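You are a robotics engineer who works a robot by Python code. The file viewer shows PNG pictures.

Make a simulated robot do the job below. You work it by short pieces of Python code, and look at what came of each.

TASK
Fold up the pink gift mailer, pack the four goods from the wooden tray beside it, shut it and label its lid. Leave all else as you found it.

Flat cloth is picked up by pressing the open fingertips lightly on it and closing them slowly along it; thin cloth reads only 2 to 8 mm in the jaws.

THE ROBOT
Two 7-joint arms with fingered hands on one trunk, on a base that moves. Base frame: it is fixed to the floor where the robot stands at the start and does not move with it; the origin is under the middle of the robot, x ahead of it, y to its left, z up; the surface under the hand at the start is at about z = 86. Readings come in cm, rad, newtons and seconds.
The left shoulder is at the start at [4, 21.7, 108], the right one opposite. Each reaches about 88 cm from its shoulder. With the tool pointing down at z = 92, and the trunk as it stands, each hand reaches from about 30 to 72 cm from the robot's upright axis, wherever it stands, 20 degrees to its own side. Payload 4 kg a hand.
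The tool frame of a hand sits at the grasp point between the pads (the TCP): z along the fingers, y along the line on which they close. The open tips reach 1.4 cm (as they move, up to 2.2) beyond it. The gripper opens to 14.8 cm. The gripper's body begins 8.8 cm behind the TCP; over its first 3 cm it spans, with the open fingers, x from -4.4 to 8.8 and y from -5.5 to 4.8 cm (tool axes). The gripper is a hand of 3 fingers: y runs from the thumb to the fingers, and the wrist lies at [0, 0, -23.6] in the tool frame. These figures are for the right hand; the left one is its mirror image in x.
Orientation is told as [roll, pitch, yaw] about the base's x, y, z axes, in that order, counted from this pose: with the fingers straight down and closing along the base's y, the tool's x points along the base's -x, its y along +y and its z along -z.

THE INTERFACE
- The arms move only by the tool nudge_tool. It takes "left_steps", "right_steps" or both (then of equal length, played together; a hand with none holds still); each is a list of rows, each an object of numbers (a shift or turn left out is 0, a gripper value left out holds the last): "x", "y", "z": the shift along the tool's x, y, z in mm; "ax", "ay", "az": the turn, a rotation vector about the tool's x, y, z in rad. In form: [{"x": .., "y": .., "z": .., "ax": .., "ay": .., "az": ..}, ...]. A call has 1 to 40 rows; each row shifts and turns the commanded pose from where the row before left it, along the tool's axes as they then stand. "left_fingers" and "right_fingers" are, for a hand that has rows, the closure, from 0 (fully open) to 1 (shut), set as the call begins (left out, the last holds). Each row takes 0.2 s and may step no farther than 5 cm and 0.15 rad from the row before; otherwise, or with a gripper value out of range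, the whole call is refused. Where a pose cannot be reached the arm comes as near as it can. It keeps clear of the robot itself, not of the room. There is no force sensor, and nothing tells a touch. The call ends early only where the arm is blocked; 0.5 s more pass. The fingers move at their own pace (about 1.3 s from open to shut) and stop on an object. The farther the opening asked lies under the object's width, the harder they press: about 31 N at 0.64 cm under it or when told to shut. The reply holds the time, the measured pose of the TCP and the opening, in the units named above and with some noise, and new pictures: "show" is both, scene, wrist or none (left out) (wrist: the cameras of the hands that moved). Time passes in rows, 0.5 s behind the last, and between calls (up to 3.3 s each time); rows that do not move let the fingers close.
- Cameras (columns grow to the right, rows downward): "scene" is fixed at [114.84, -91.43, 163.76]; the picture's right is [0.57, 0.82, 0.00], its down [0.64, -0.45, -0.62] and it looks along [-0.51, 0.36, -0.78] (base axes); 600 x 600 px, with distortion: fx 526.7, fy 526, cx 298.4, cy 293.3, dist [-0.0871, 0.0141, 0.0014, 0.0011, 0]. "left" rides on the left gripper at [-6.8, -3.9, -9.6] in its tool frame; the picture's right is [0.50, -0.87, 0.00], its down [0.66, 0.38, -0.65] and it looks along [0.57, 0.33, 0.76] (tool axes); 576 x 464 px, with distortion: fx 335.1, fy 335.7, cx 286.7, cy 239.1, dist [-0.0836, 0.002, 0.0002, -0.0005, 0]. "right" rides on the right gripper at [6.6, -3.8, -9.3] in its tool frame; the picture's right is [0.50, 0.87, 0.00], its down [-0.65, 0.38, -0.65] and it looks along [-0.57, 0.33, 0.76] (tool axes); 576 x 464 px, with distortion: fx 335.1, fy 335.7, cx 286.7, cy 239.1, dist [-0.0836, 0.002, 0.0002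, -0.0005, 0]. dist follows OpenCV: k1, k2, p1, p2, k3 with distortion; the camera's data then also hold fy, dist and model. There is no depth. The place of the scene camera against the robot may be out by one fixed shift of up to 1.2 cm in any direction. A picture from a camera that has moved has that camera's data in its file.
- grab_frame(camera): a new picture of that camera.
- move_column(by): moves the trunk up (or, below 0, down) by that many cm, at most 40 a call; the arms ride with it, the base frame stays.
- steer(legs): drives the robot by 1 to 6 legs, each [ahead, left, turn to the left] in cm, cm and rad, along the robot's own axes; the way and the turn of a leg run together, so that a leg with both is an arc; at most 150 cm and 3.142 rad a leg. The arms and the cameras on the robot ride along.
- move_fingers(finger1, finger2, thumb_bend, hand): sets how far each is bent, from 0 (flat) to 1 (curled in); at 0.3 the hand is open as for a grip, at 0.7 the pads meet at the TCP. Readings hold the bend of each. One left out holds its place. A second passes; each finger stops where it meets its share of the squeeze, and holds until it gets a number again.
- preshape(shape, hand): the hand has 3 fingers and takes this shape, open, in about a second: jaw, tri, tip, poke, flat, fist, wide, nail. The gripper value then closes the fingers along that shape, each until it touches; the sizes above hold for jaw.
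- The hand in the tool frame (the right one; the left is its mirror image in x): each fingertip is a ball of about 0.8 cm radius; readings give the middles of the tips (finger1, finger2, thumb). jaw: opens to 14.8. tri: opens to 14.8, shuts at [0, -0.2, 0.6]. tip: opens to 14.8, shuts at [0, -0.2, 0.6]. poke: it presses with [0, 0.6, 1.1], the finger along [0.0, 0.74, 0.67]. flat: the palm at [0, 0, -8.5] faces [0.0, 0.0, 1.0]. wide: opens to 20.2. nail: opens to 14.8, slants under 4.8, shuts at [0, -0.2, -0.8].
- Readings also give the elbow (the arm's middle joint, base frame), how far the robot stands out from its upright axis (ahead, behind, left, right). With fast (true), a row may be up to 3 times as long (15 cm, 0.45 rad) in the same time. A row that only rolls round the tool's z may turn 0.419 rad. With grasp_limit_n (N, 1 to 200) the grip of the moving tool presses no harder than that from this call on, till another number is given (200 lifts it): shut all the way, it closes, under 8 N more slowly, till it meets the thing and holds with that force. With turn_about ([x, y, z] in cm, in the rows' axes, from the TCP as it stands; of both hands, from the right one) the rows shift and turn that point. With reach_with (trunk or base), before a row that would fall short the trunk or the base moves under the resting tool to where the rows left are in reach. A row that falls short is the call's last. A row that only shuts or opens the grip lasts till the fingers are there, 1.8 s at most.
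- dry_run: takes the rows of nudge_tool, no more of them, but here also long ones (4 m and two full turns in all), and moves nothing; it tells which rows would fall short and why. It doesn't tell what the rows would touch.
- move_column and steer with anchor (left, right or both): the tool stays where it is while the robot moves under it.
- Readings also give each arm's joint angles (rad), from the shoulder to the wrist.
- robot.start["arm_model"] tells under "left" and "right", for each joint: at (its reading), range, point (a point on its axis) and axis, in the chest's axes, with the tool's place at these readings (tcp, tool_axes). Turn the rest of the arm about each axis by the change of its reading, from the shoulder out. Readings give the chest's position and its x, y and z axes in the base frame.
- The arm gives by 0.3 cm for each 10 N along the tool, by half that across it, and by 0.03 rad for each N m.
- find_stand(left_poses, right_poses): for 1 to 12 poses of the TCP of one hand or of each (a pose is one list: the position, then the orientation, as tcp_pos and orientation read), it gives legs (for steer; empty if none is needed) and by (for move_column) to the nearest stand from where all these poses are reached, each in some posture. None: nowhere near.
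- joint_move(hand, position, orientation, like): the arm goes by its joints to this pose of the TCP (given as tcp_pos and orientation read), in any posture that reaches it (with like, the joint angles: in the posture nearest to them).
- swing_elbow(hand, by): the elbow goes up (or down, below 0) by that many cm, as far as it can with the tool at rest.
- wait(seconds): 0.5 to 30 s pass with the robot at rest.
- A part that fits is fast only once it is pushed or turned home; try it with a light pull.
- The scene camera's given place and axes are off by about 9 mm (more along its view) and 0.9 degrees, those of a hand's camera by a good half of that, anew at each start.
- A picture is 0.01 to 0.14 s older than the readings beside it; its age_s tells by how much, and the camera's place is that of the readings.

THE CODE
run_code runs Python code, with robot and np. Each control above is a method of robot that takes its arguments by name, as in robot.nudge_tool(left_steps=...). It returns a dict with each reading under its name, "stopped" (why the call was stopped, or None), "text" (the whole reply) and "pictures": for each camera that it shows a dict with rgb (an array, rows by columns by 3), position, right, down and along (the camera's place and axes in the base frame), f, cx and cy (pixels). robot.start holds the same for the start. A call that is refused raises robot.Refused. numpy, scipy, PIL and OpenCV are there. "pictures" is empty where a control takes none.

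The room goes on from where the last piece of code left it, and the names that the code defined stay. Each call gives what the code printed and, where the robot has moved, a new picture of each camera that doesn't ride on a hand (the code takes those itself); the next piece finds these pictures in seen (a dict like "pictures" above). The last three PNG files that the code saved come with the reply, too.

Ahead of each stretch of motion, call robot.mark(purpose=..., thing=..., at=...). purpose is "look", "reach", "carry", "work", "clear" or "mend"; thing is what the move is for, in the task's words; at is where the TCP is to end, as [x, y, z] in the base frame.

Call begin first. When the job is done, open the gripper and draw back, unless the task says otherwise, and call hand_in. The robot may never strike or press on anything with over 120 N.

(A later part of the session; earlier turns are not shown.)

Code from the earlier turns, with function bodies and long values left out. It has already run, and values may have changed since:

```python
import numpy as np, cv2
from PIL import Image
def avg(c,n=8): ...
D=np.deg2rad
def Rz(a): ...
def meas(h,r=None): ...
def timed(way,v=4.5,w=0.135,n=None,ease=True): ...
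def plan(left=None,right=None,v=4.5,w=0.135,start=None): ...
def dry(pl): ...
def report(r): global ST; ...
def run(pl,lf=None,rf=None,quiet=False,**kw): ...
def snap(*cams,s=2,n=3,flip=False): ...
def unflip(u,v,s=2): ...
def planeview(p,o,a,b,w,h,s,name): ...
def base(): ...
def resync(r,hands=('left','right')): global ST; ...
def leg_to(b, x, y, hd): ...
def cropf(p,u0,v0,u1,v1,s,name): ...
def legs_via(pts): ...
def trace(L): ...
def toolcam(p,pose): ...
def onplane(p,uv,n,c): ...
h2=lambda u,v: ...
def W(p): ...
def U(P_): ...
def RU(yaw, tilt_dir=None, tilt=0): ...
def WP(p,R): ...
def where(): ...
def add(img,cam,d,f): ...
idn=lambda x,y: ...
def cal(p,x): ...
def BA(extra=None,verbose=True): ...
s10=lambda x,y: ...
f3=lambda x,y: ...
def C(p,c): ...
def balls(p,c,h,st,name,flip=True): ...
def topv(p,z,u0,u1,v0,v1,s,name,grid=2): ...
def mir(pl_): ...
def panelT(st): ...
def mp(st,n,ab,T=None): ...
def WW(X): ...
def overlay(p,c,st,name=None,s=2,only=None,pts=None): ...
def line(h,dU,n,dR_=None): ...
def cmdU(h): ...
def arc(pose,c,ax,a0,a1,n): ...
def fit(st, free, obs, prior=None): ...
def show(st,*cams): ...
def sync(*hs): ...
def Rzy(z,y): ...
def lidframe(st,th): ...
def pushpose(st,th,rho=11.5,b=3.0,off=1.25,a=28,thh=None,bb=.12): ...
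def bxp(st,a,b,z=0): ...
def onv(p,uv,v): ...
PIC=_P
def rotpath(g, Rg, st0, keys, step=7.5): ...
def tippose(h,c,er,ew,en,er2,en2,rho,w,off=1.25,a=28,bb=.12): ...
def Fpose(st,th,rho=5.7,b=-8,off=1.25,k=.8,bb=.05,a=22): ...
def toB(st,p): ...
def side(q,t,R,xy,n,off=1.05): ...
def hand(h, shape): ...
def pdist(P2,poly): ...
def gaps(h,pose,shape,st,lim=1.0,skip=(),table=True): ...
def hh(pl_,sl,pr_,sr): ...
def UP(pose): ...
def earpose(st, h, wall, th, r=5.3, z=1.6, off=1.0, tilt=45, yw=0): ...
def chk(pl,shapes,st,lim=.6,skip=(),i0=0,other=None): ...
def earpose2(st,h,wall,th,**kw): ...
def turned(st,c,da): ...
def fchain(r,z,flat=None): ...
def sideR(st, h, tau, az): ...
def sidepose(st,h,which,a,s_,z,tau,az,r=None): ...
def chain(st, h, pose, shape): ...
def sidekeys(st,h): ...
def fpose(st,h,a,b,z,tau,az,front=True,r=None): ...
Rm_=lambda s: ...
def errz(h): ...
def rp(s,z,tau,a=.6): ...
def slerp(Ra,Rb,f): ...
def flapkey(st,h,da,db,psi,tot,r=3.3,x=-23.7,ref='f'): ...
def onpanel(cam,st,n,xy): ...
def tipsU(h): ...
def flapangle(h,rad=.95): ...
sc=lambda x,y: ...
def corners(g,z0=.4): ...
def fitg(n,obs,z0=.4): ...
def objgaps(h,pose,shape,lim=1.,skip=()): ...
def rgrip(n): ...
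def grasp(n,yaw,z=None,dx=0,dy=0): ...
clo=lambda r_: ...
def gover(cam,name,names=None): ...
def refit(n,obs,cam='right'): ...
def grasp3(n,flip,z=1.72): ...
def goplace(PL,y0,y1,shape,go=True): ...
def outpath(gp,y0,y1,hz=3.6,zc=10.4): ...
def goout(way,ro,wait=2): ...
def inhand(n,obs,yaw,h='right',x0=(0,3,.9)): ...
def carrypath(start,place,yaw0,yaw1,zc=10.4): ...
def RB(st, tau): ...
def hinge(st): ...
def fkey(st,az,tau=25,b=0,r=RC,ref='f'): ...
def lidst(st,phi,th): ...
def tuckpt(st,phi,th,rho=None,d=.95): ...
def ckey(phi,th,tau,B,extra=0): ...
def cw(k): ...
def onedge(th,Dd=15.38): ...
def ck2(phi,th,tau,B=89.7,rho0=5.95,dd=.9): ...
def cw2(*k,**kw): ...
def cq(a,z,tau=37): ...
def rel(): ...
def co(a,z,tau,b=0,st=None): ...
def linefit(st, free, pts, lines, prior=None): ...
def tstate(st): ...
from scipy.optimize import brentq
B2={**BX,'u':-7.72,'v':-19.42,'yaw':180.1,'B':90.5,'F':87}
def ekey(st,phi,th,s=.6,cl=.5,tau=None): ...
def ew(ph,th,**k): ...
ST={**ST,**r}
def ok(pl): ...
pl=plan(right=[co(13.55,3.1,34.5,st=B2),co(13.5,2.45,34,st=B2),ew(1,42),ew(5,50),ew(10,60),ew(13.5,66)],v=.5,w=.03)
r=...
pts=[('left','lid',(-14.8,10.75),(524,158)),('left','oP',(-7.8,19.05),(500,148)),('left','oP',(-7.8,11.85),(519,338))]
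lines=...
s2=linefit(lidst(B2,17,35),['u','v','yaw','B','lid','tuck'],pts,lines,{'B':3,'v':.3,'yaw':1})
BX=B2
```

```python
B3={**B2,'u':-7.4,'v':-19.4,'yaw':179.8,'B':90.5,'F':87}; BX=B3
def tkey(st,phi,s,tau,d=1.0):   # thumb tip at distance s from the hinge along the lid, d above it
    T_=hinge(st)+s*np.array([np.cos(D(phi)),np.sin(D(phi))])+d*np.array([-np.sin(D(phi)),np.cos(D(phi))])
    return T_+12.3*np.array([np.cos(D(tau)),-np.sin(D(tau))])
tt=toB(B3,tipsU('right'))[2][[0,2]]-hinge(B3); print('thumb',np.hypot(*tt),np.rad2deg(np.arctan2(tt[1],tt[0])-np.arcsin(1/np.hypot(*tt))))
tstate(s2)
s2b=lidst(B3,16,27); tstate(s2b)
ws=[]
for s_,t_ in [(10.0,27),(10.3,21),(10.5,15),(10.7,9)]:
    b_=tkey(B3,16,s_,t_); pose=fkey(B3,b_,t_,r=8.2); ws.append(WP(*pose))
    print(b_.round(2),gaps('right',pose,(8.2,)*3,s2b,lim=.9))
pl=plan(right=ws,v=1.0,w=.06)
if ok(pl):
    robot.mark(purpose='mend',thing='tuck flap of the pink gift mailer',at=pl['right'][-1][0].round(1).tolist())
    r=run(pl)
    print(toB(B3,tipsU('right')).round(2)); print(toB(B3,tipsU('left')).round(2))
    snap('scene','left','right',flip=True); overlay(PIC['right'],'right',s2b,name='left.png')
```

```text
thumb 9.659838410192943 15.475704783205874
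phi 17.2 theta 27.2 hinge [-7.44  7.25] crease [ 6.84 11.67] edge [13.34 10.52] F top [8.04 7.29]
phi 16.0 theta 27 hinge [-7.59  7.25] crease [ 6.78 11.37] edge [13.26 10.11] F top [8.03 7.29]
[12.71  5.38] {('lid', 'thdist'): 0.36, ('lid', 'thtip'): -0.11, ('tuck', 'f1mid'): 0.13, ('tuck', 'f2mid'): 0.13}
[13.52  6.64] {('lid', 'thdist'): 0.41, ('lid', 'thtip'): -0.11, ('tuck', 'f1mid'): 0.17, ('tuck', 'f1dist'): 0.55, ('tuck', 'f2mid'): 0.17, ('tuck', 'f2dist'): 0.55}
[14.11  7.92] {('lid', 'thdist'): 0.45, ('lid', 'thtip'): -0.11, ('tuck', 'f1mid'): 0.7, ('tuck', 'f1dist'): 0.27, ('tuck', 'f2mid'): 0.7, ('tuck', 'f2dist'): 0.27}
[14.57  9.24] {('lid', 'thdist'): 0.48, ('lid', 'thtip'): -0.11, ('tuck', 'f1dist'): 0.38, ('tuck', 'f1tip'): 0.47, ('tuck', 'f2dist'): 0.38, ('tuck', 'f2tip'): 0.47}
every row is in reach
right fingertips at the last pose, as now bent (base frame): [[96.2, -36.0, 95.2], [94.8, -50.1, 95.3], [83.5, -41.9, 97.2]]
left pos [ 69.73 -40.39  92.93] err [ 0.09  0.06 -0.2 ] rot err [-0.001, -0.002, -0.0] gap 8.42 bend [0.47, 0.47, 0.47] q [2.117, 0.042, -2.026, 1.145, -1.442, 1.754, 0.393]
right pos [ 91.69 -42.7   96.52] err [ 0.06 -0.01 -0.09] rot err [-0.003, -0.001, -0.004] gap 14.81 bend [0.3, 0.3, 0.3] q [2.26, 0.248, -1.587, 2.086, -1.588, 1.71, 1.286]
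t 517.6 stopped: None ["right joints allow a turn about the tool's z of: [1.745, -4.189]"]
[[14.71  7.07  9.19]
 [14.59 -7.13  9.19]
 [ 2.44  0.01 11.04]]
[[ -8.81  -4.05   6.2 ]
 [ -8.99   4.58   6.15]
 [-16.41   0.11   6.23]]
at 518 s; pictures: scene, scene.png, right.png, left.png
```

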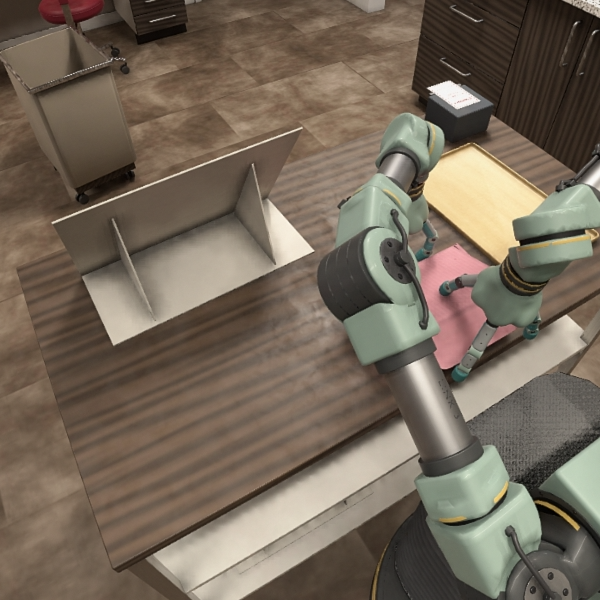

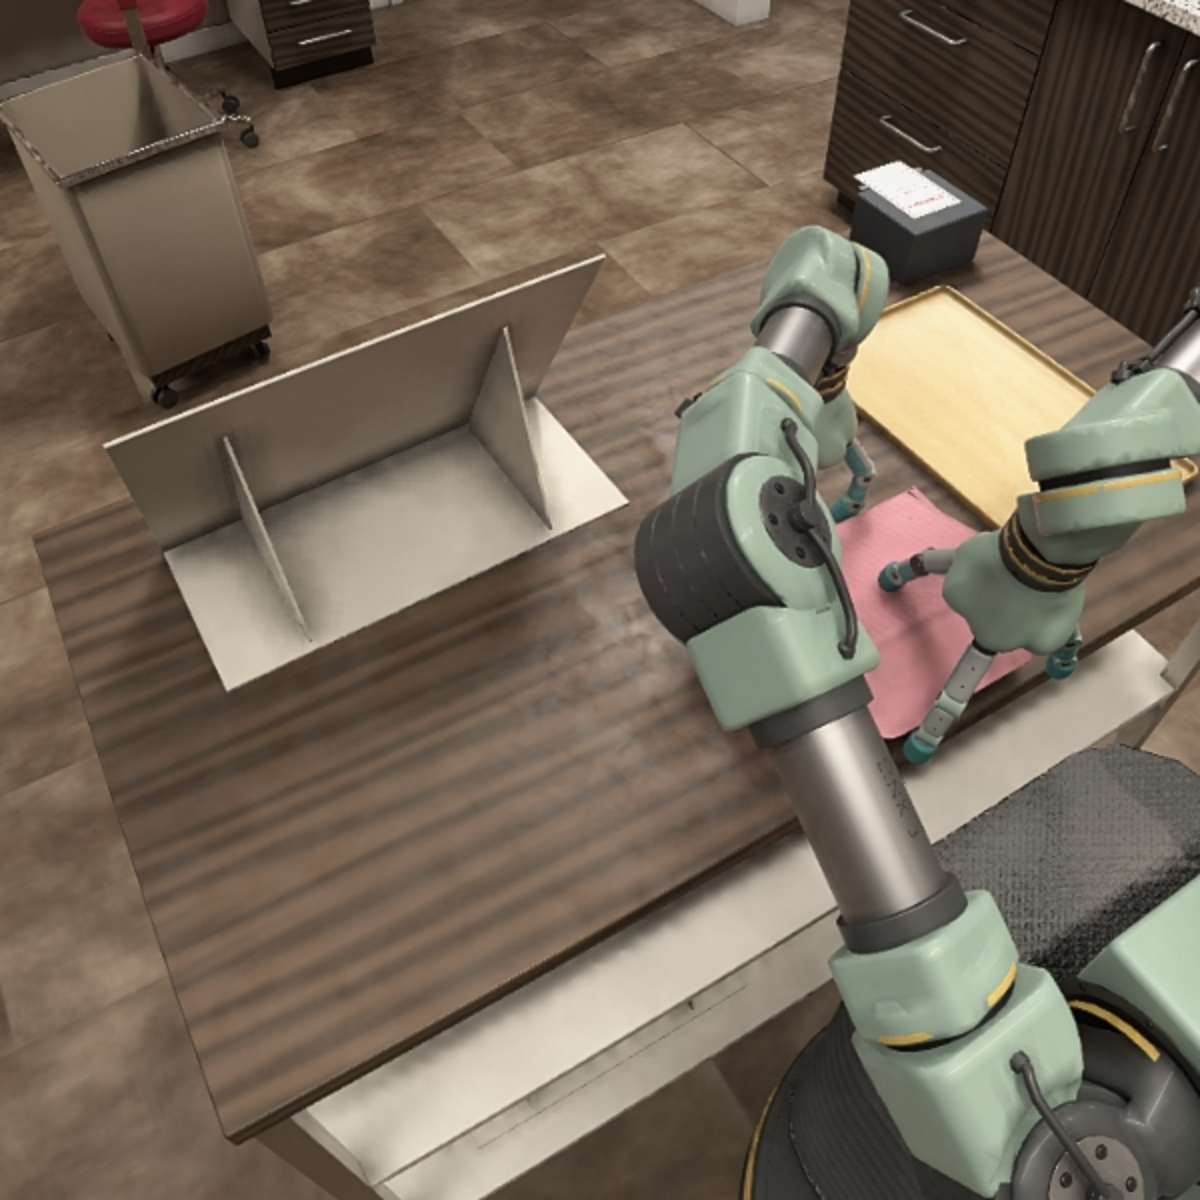

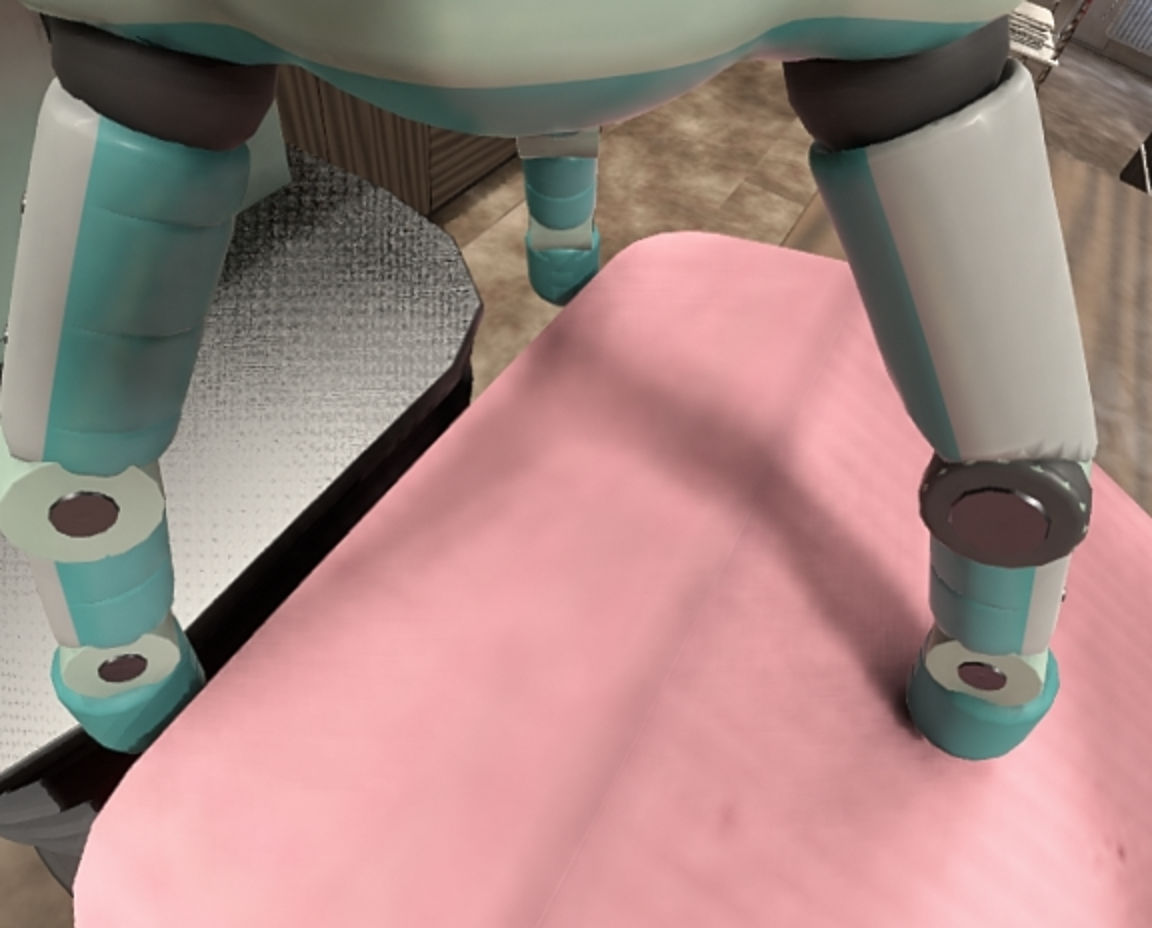

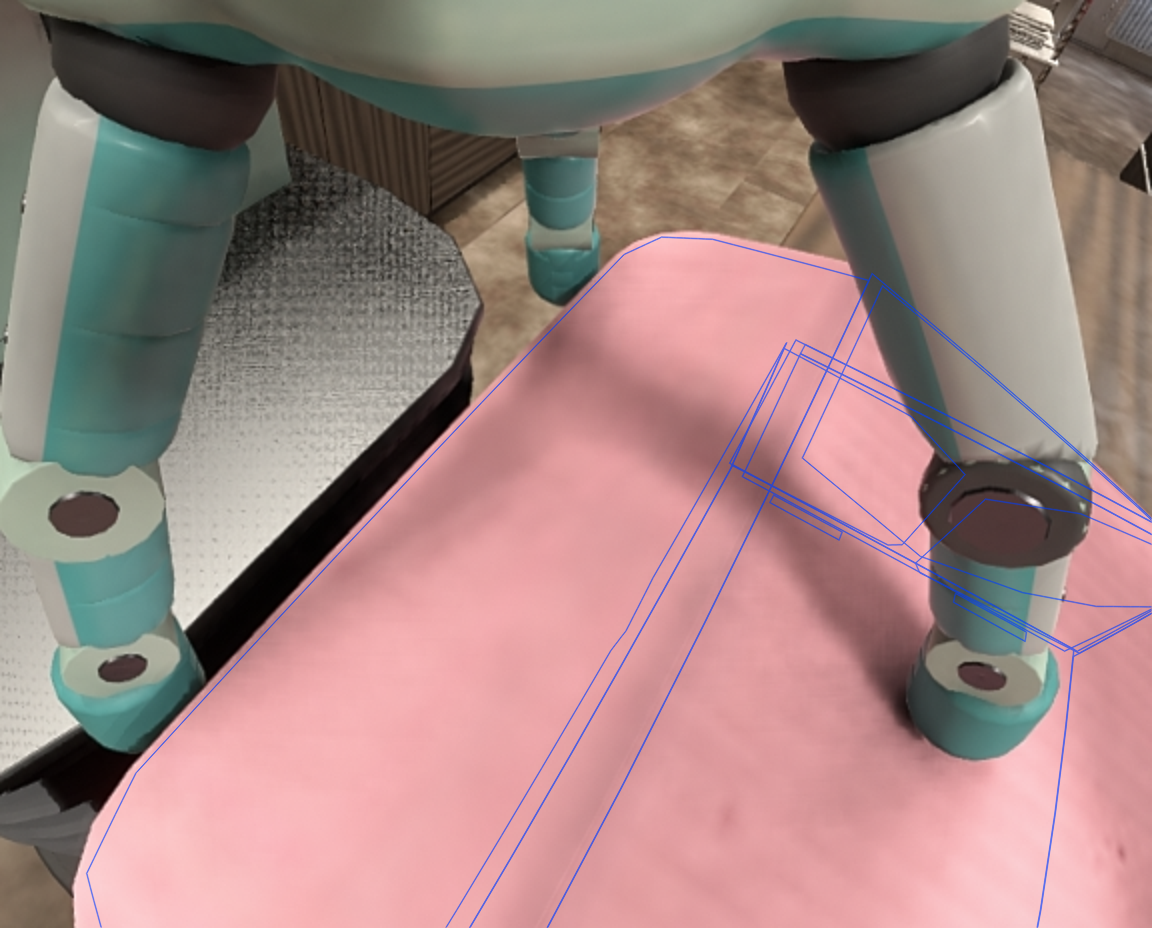

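```python
def phi_for(st,th,ze): return brentq(lambda p:tuckpt(st,p,th,rho=6.6,d=0)[1]-ze,-5,70)
def ew2(st,th,ze,s=.85,cl=-.05,pr=True):
    ph=phi_for(st,th,ze); b_,t_,e=ekey(st,ph,th,s=s,cl=cl); pose=fkey(st,b_,t_,r=8.2)
    if pr: print('th',th,'phi',round(ph,1),'edge',e.round(2),'ball',b_.round(2),'tau',round(t_,1),hh(cmdU('left'),(5,5,5),pose,(8.2,)*3))
    return WP(*pose)
ws=[ew2(B3,28,10.05),ew2(B3,36,10.0),ew2(B3,45,10.0),ew2(B3,55,10.0),ew2(B3,66,10.0)]
pl=plan(right=ws,v=.3,w=.02); print(len(pl['right']))
if ok(pl):
    robot.mark(purpose='work',thing='tuck flap of the pink gift mailer',at=pl['right'][-1][0].round(1).tolist())
    r=run(pl)
    print(toB(B3,tipsU('right')).round(2)); print(toB(B3,tipsU('left')).round(2))
    snap('scene','left','right',flip=True); overlay(PIC['right'],'right',lidst(B3,phi_for(B3,66,10),66),name='right.png')
```

```text
th 28 phi 16.1 edge [13.23 10.05] ball [14.11  9.1 ] tau 9.1 (9.16, 'body', 'thdist')
th 36 phi 18.5 edge [12.89 10.  ] ball [13.73  9.02] tau 11.1 (8.83, 'body', 'thdist')
th 45 phi 21.2 edge [12.39 10.  ] ball [13.2  9. ] tau 12.9 (8.36, 'body', 'thdist')
th 55 phi 24.2 edge [11.72 10.  ] ball [12.5   8.98] tau 14.3 (7.74, 'body', 'thdist')
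th 66 phi 27.4 edge [10.85 10.  ] ball [11.62  8.97] tau 15.1 (6.93, 'body', 'thdist')
12
every row is in reach
right fingertips at the last pose, as now bent (base frame): [[93.3, -35.7, 95.0], [91.9, -49.8, 95.0], [80.8, -41.6, 98.2]]
left pos [ 69.71 -40.39  92.97] err [ 0.07  0.06 -0.16] rot err [-0.001, -0.002, -0.001] gap 8.42 bend [0.48, 0.47, 0.47] q [2.115, 0.04, -2.028, 1.14, -1.442, 1.756, 0.387]
right pos [ 88.9  -42.38  96.7 ] err [ 0.06  0.04 -0.05] rot err [-0.001, -0.005, 0.001] gap 14.72 bend [0.29, 0.3, 0.29] q [2.283, 0.246, -1.63, 2.082, -1.674, 1.693, 1.281]
t 520.6 stopped: None ["right joints allow a turn about the tool's z of: [1.745, -4.189]"]
[[11.68  7.2   8.99]
 [11.68 -7.05  8.96]
 [-0.26  0.02 12.05]]
[[ -8.92  -4.07   6.22]
 [ -8.98   4.46   6.2 ]
 [-16.43   0.11   6.27]]
at 521 s; pictures: scene, scene.png, left.png, right.png
```

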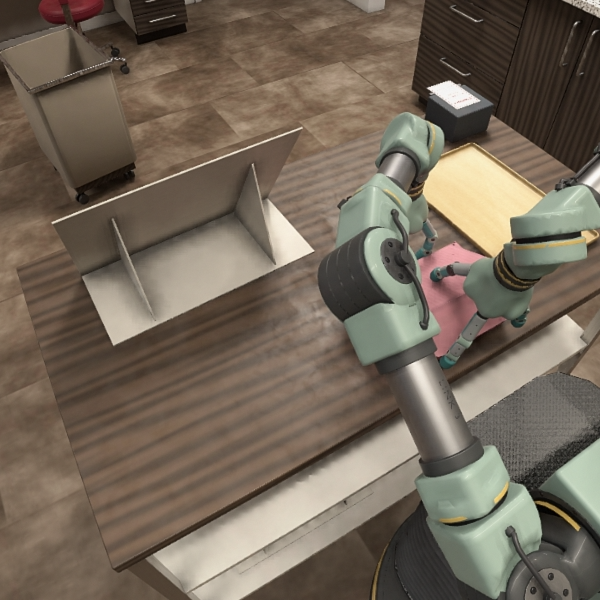

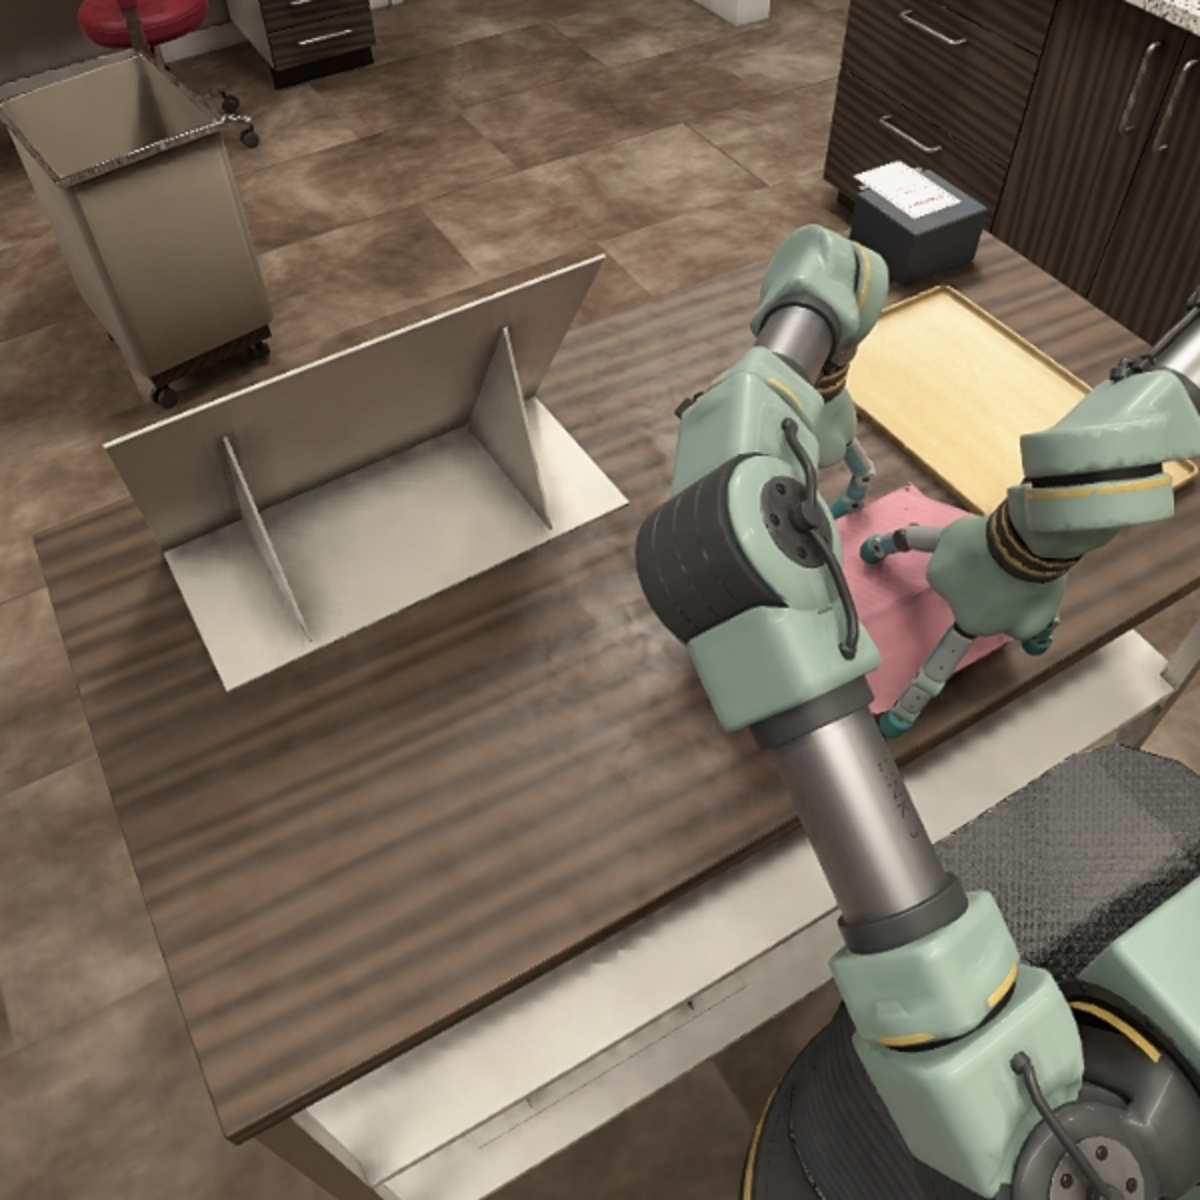

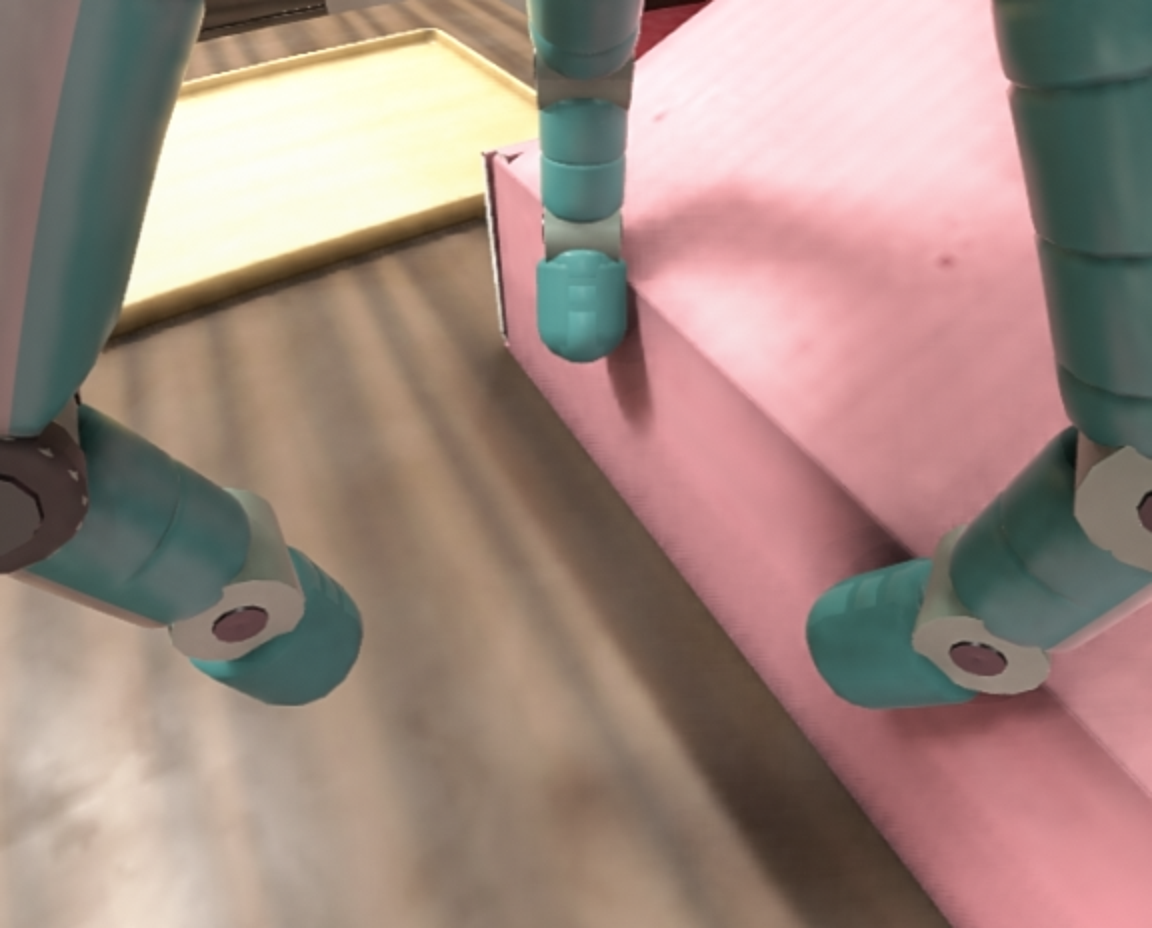

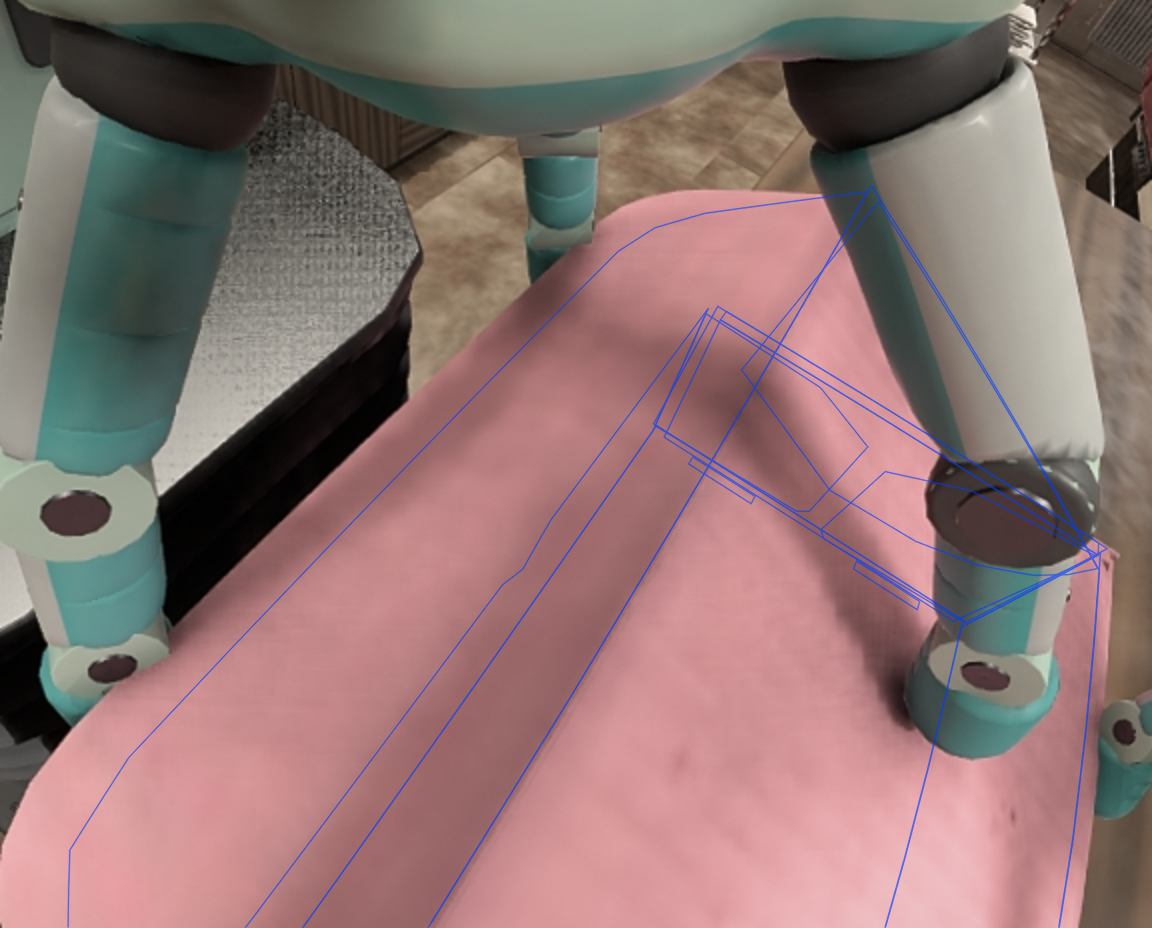

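```python
pts=[('left','lid',(-14.8,10.75),(509,164)),('left','oP',(-7.8,19.05),(485,153)),('left','oP',(-7.8,11.85),(505,343)),('right','oM',(-7.8,-19.05),(1119,555)),('scene','oP',(-7.8,19.05),(909,485))]
lines=[('right','tuck',(-36.35,-8.3),(-36.35,8.3),[(528,290),(408,402),(175,625)]),('right','tuck',(-29.75,-10.35),(-29.75,10.35),[(700,487),(600,650),(440,915)]),('left','lid',(-14.8,10.75),(-29.75,10.75),[(645,56),(712,3)]),('left','base',(-7.65,11.85),(-7.65,-11.85),[(600,465),(800,725),(940,915)]),('right','lid',(-14.8,10.75),(-14.8,-10.75),[(1108,650),(1085,880)])]
s3=linefit(lidst(B3,27,57),['u','v','yaw','B','lid','tuck'],pts,lines,{'B':2,'v':.3,'yaw':1})
tstate(s3); show(s3,'left','right')
print(gaps('right',UP(meas('right')),(8.2,)*3,s3,lim=.8))
```

```text
{'u': (-6.9, 0.06), 'v': (-19.5, 0.1), 'yaw': (179.48, 0.28), 'B': (90.83, 0.75), 'lid': (64.43, 1.41), 'tuck': (49.47, 1.71)}
res [ 0.2 -0.4  0.2  0.4  0.1  0.1 -0.3 -1.6 -0.5 -1.7  0.1 -0.  -0.1  0.5  0.7  0.4 -1.2 -2.   0.6  0.3  1.1  0.3  0.7  0.  -0.3 -0.3  0.2  0.  -0.1]
phi 24.7 theta 49.5 hinge [-8.05  7.25] crease [ 5.53 13.51] edge [11.53 10.74] F top [7.54 7.29]
{('lid', 'thdist'): 0.49, ('lid', 'thtip'): -0.0, ('tuck', 'f1mid'): 0.5, ('tuck', 'f1dist'): -0.55, ('tuck', 'f1tip'): 0.71, ('tuck', 'f2mid'): 0.54, ('tuck', 'f2dist'): -0.46, ('tuck', 'f2tip'): 0.72}
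at 521 s; pictures: left.png, right.png
```

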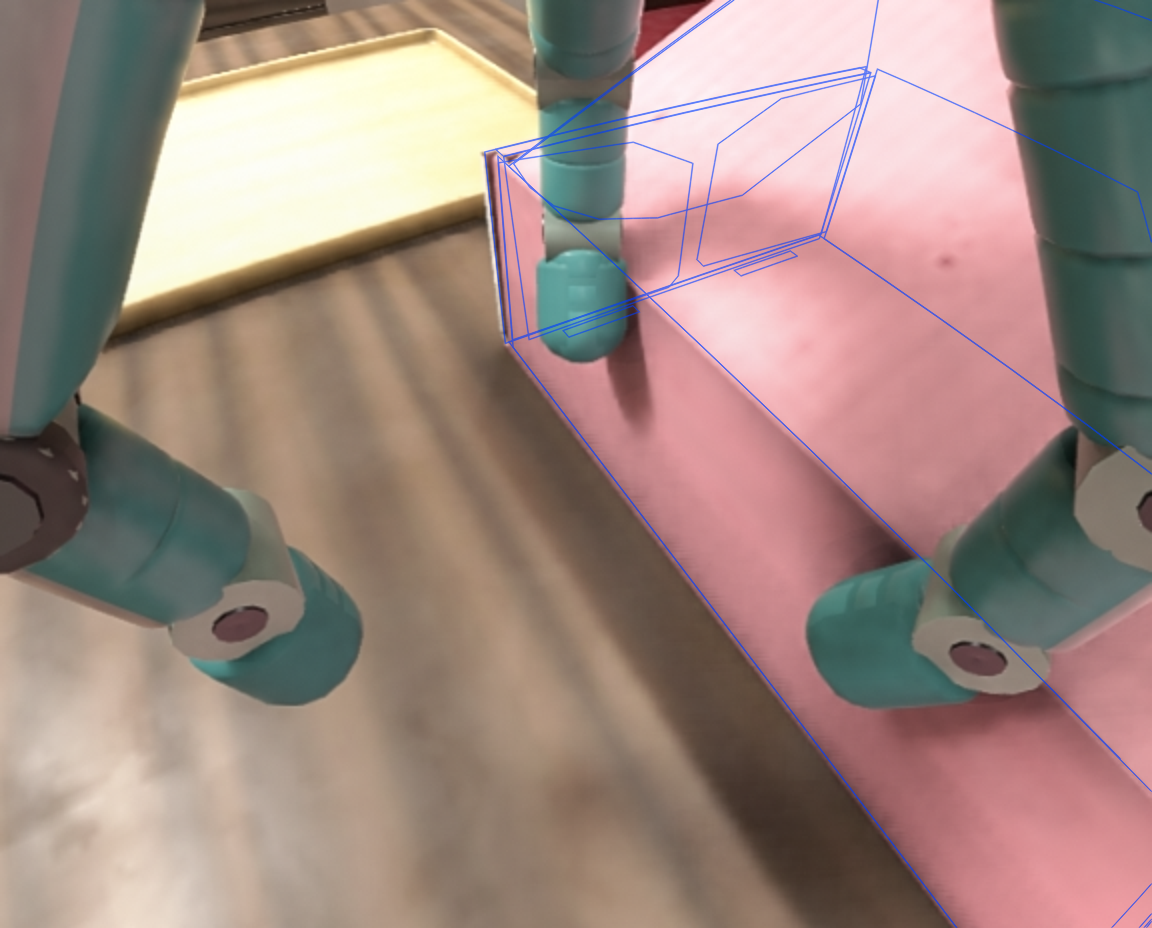

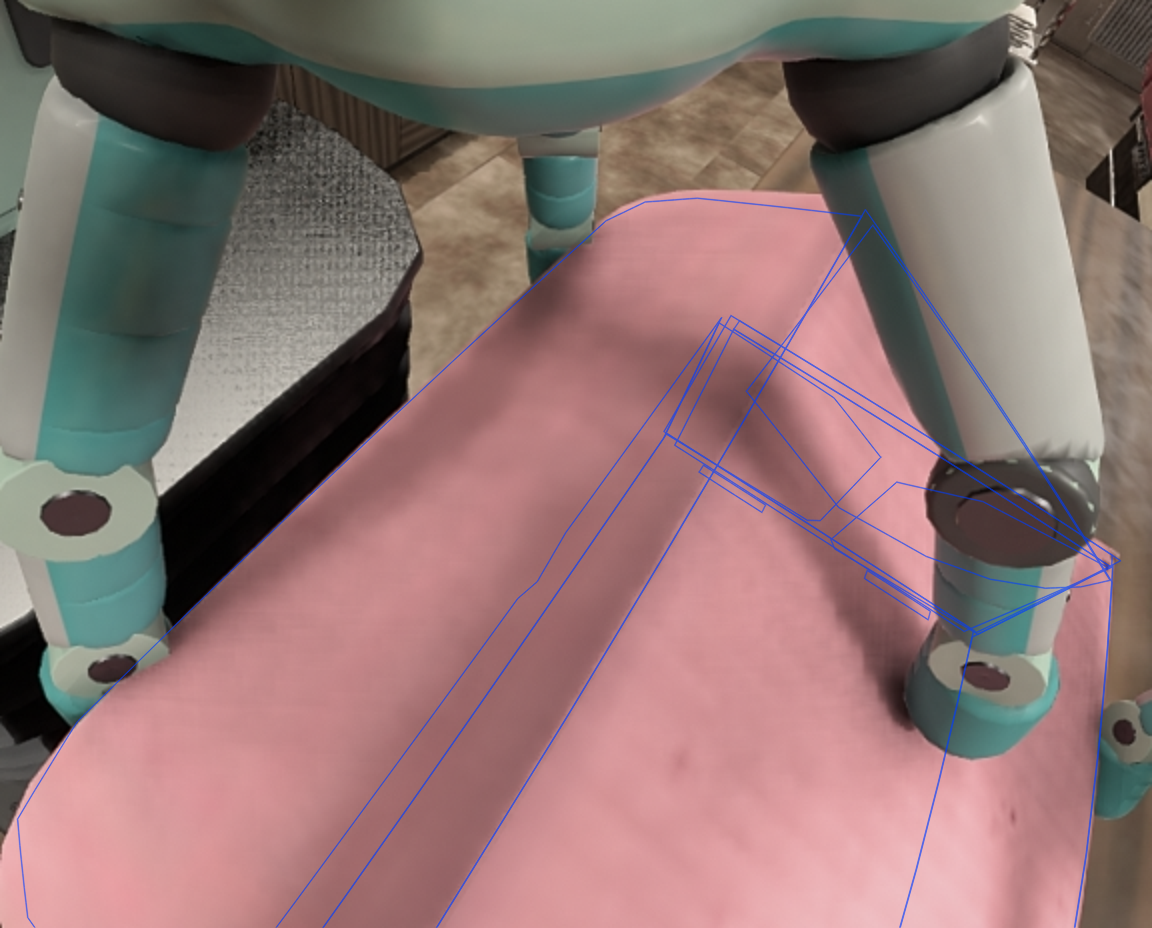

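```python
B4={**B3,'u':-6.85,'v':-19.45,'yaw':179.7,'B':90.3,'F':87}; BX=B4
def ekey(st,phi,th,s=.6,cl=0,tau=None,off=.8):
    e=tuckpt(st,phi,th,rho=6.6,d=0); H=hinge(st)
    def ball(t): n=D(t-3); return e+off*np.array([np.cos(n),-np.sin(n)])-s*np.array([np.sin(n),np.cos(n)])
    def gap(t):
        T_=ball(t)+12.3*np.array([-np.cos(D(t)),np.sin(D(t))])-H; return -T_[0]*np.sin(D(phi))+T_[1]*np.cos(D(phi))-.88-cl
    if tau is None: tau=brentq(gap,-20,60)
    return ball(tau),tau,e
print(toB(B4,tipsU('right')).round(2))
ws=[ew2(B4,th,ze,s=1.7,cl=.05) for th,ze in [(60,10.8),(70,10.7),(80,10.6),(90,10.5),(97,10.45),(103,10.4)]]
pl=plan(right=ws,v=.4,w=.02); print(len(pl['right']))
if ok(pl):
    robot.mark(purpose='work',thing='tuck flap of the pink gift mailer',at=pl['right'][-1][0].round(1).tolist())
    r=run(pl)
    print(toB(B4,tipsU('right')).round(2)); print(toB(B4,tipsU('left')).round(2))
    snap('scene','left','right',flip=True); overlay(PIC['right'],'right',lidst(B4,phi_for(B4,103,10.4),103),name='right.png')
```

```text
[[12.21  7.17  8.99]
 [12.24 -7.08  8.96]
 [ 0.29 -0.03 12.05]]
th 60 phi 28.1 edge [11.18 10.8 ] ball [11.6   8.97] tau 15.4 (6.4, 'body', 'thdist')
th 70 phi 30.7 edge [10.35 10.7 ] ball [10.75  8.87] tau 15.8 (5.67, 'body', 'thdist')
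th 80 phi 33.1 edge [ 9.42 10.6 ] ball [9.84 8.77] tau 15.3 (4.88, 'body', 'thdist')
th 90 phi 35.3 edge [ 8.4 10.5] ball [8.87 8.68] tau 13.7 (4.12, 'body', 'thdist')
th 97 phi 36.7 edge [ 7.64 10.45] ball [8.17 8.65] tau 12.0 (3.59, 'body', 'thmid')
th 103 phi 37.7 edge [ 6.97 10.4 ] ball [7.55 8.61] tau 10.2 (3.1, 'body', 'thmid')
14
every row is in reach
right fingertips at the last pose, as now bent (base frame): [[88.7, -35.1, 94.6], [87.3, -49.4, 94.6], [75.9, -41.1, 96.8]]
left pos [ 69.58 -40.42  93.04] err [-0.06  0.03 -0.09] rot err [-0.003, -0.002, -0.003] gap 8.5 bend [0.47, 0.47, 0.47] q [2.117, 0.038, -2.028, 1.136, -1.443, 1.759, 0.384]
right pos [ 84.17 -41.8   96.07] err [0.04 0.13 0.  ] rot err [-0.0, -0.001, 0.005] gap 14.73 bend [0.3, 0.3, 0.3] q [2.225, 0.253, -1.705, 1.902, -1.662, 1.709, 1.072]
t 524.1 stopped: None ["right joints allow a turn about the tool's z of: [1.92, -4.014]"]
[[ 7.56  7.25  8.52]
 [ 7.6  -7.01  8.6 ]
 [-4.57  0.07 10.76]]
[[ -8.48  -4.18   6.19]
 [ -8.57   4.56   6.3 ]
 [-16.01   0.     6.34]]
at 524 s; pictures: scene, scene.png, left.png, right.png
```

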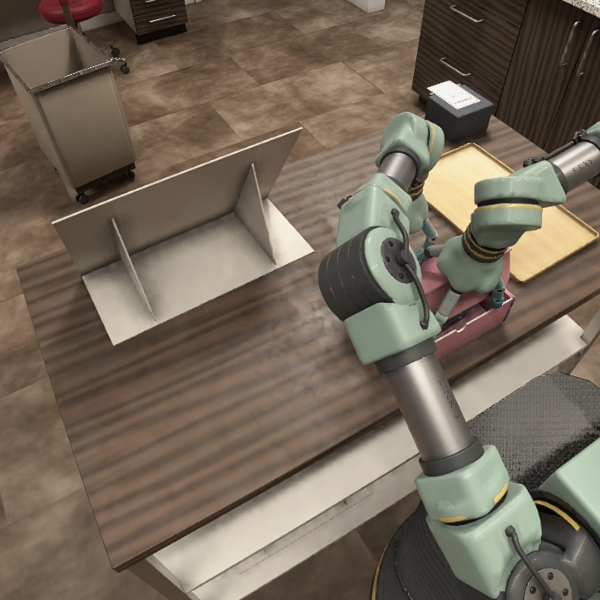

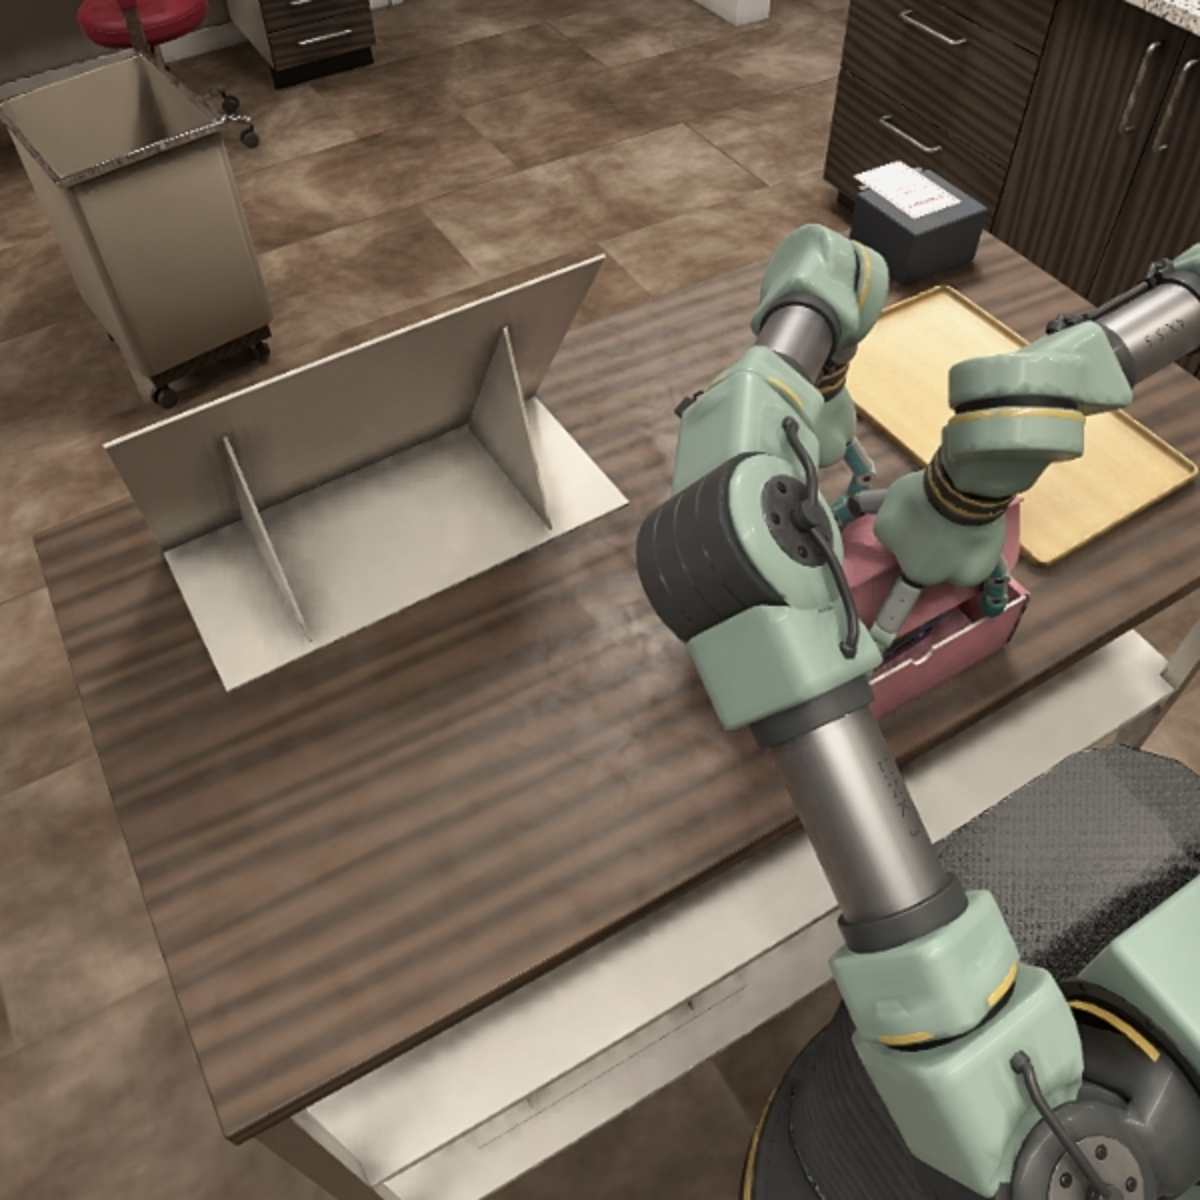

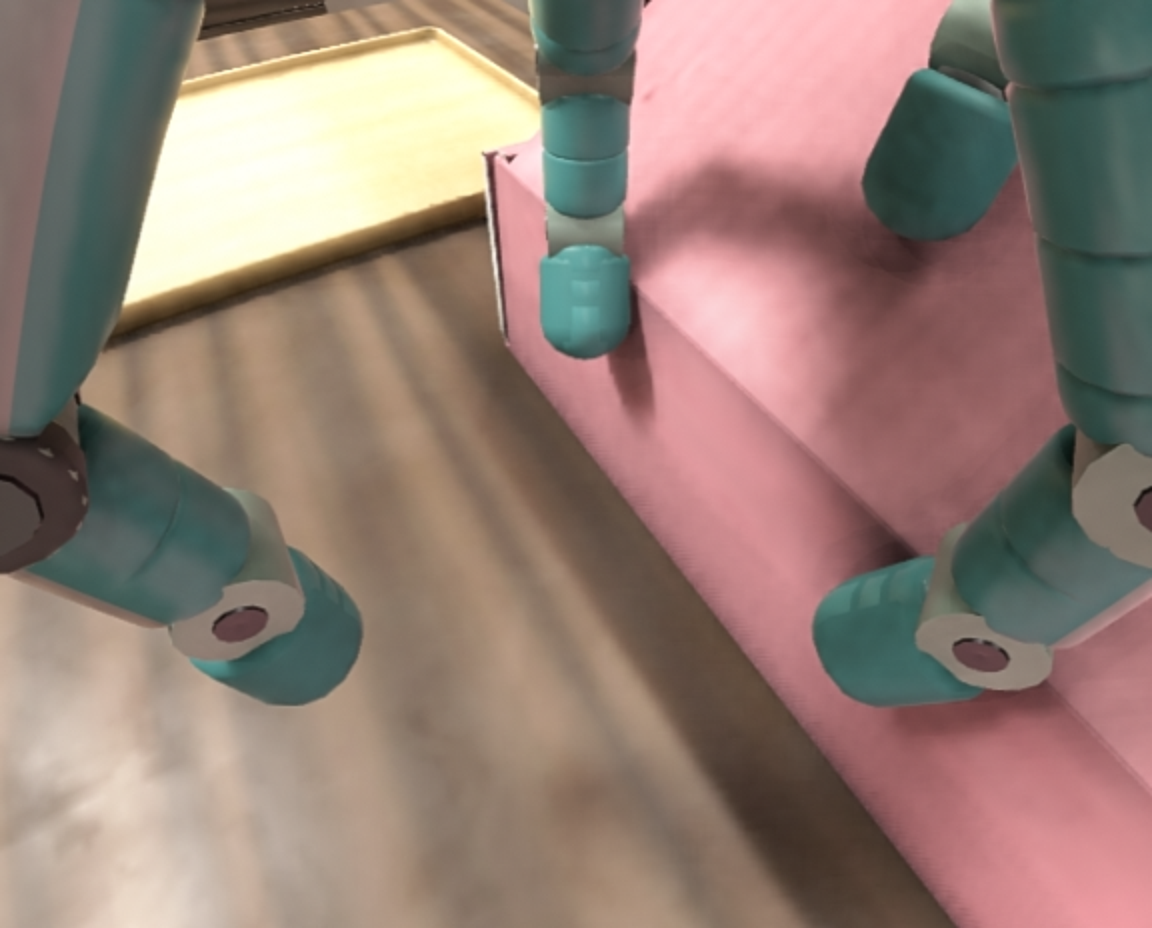

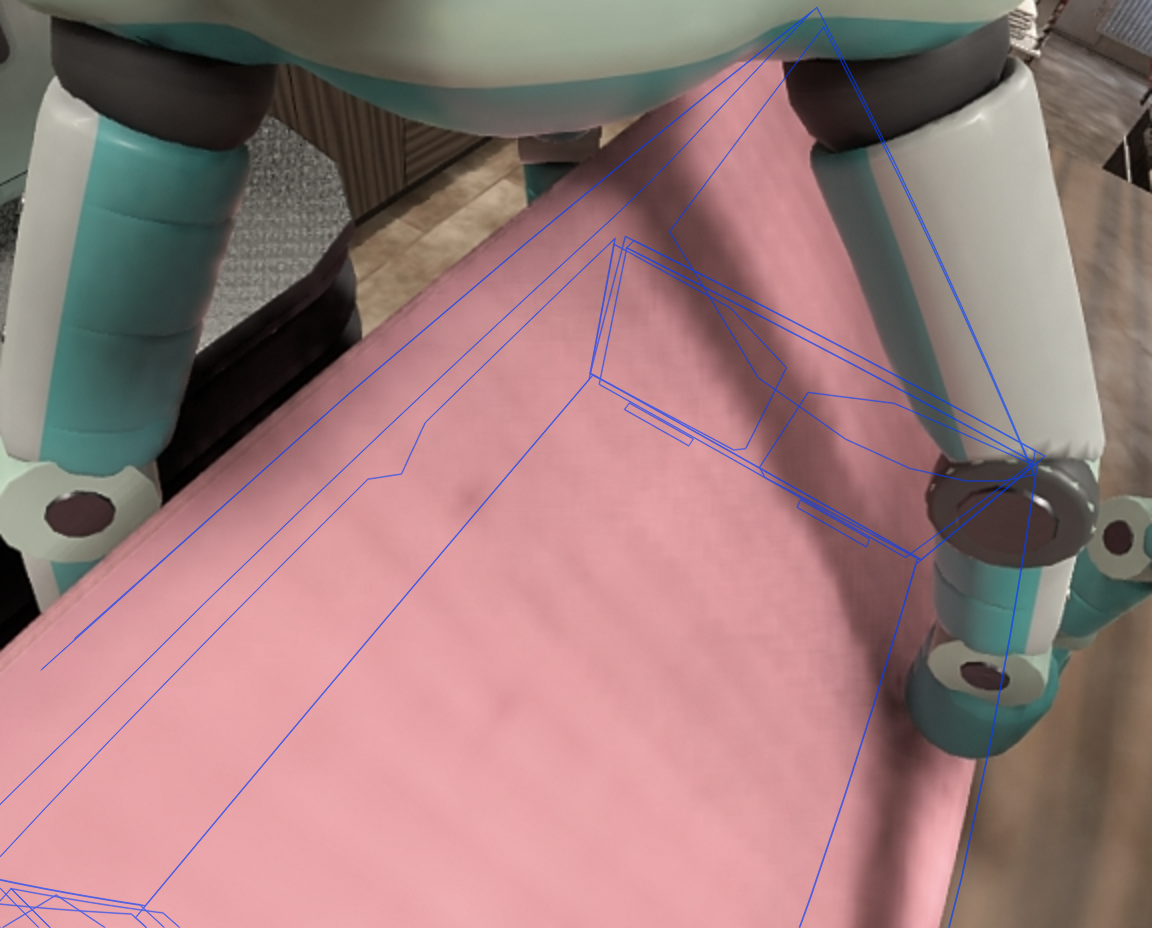

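```python
PIC['scene']=avg('scene',6)
a=PIC['scene']['rgb'][230:370,400:540]
Image.fromarray(a).resize((1120,1120),Image.BICUBIC).save('sc.png')
s4=lidst(B4,35,101)
overlay(PIC['scene'],'scene',s4,name='tmp.png',s=8); im=Image.open('tmp.png').crop((3200,1840,4320,2960)); im.save('sc2.png')
import os; os.remove('tmp.png')
overlay(PIC['right'],'right',s4,name='right.png')
```

```text
at 524 s; pictures: sc.png, sc2.png, right.png
```

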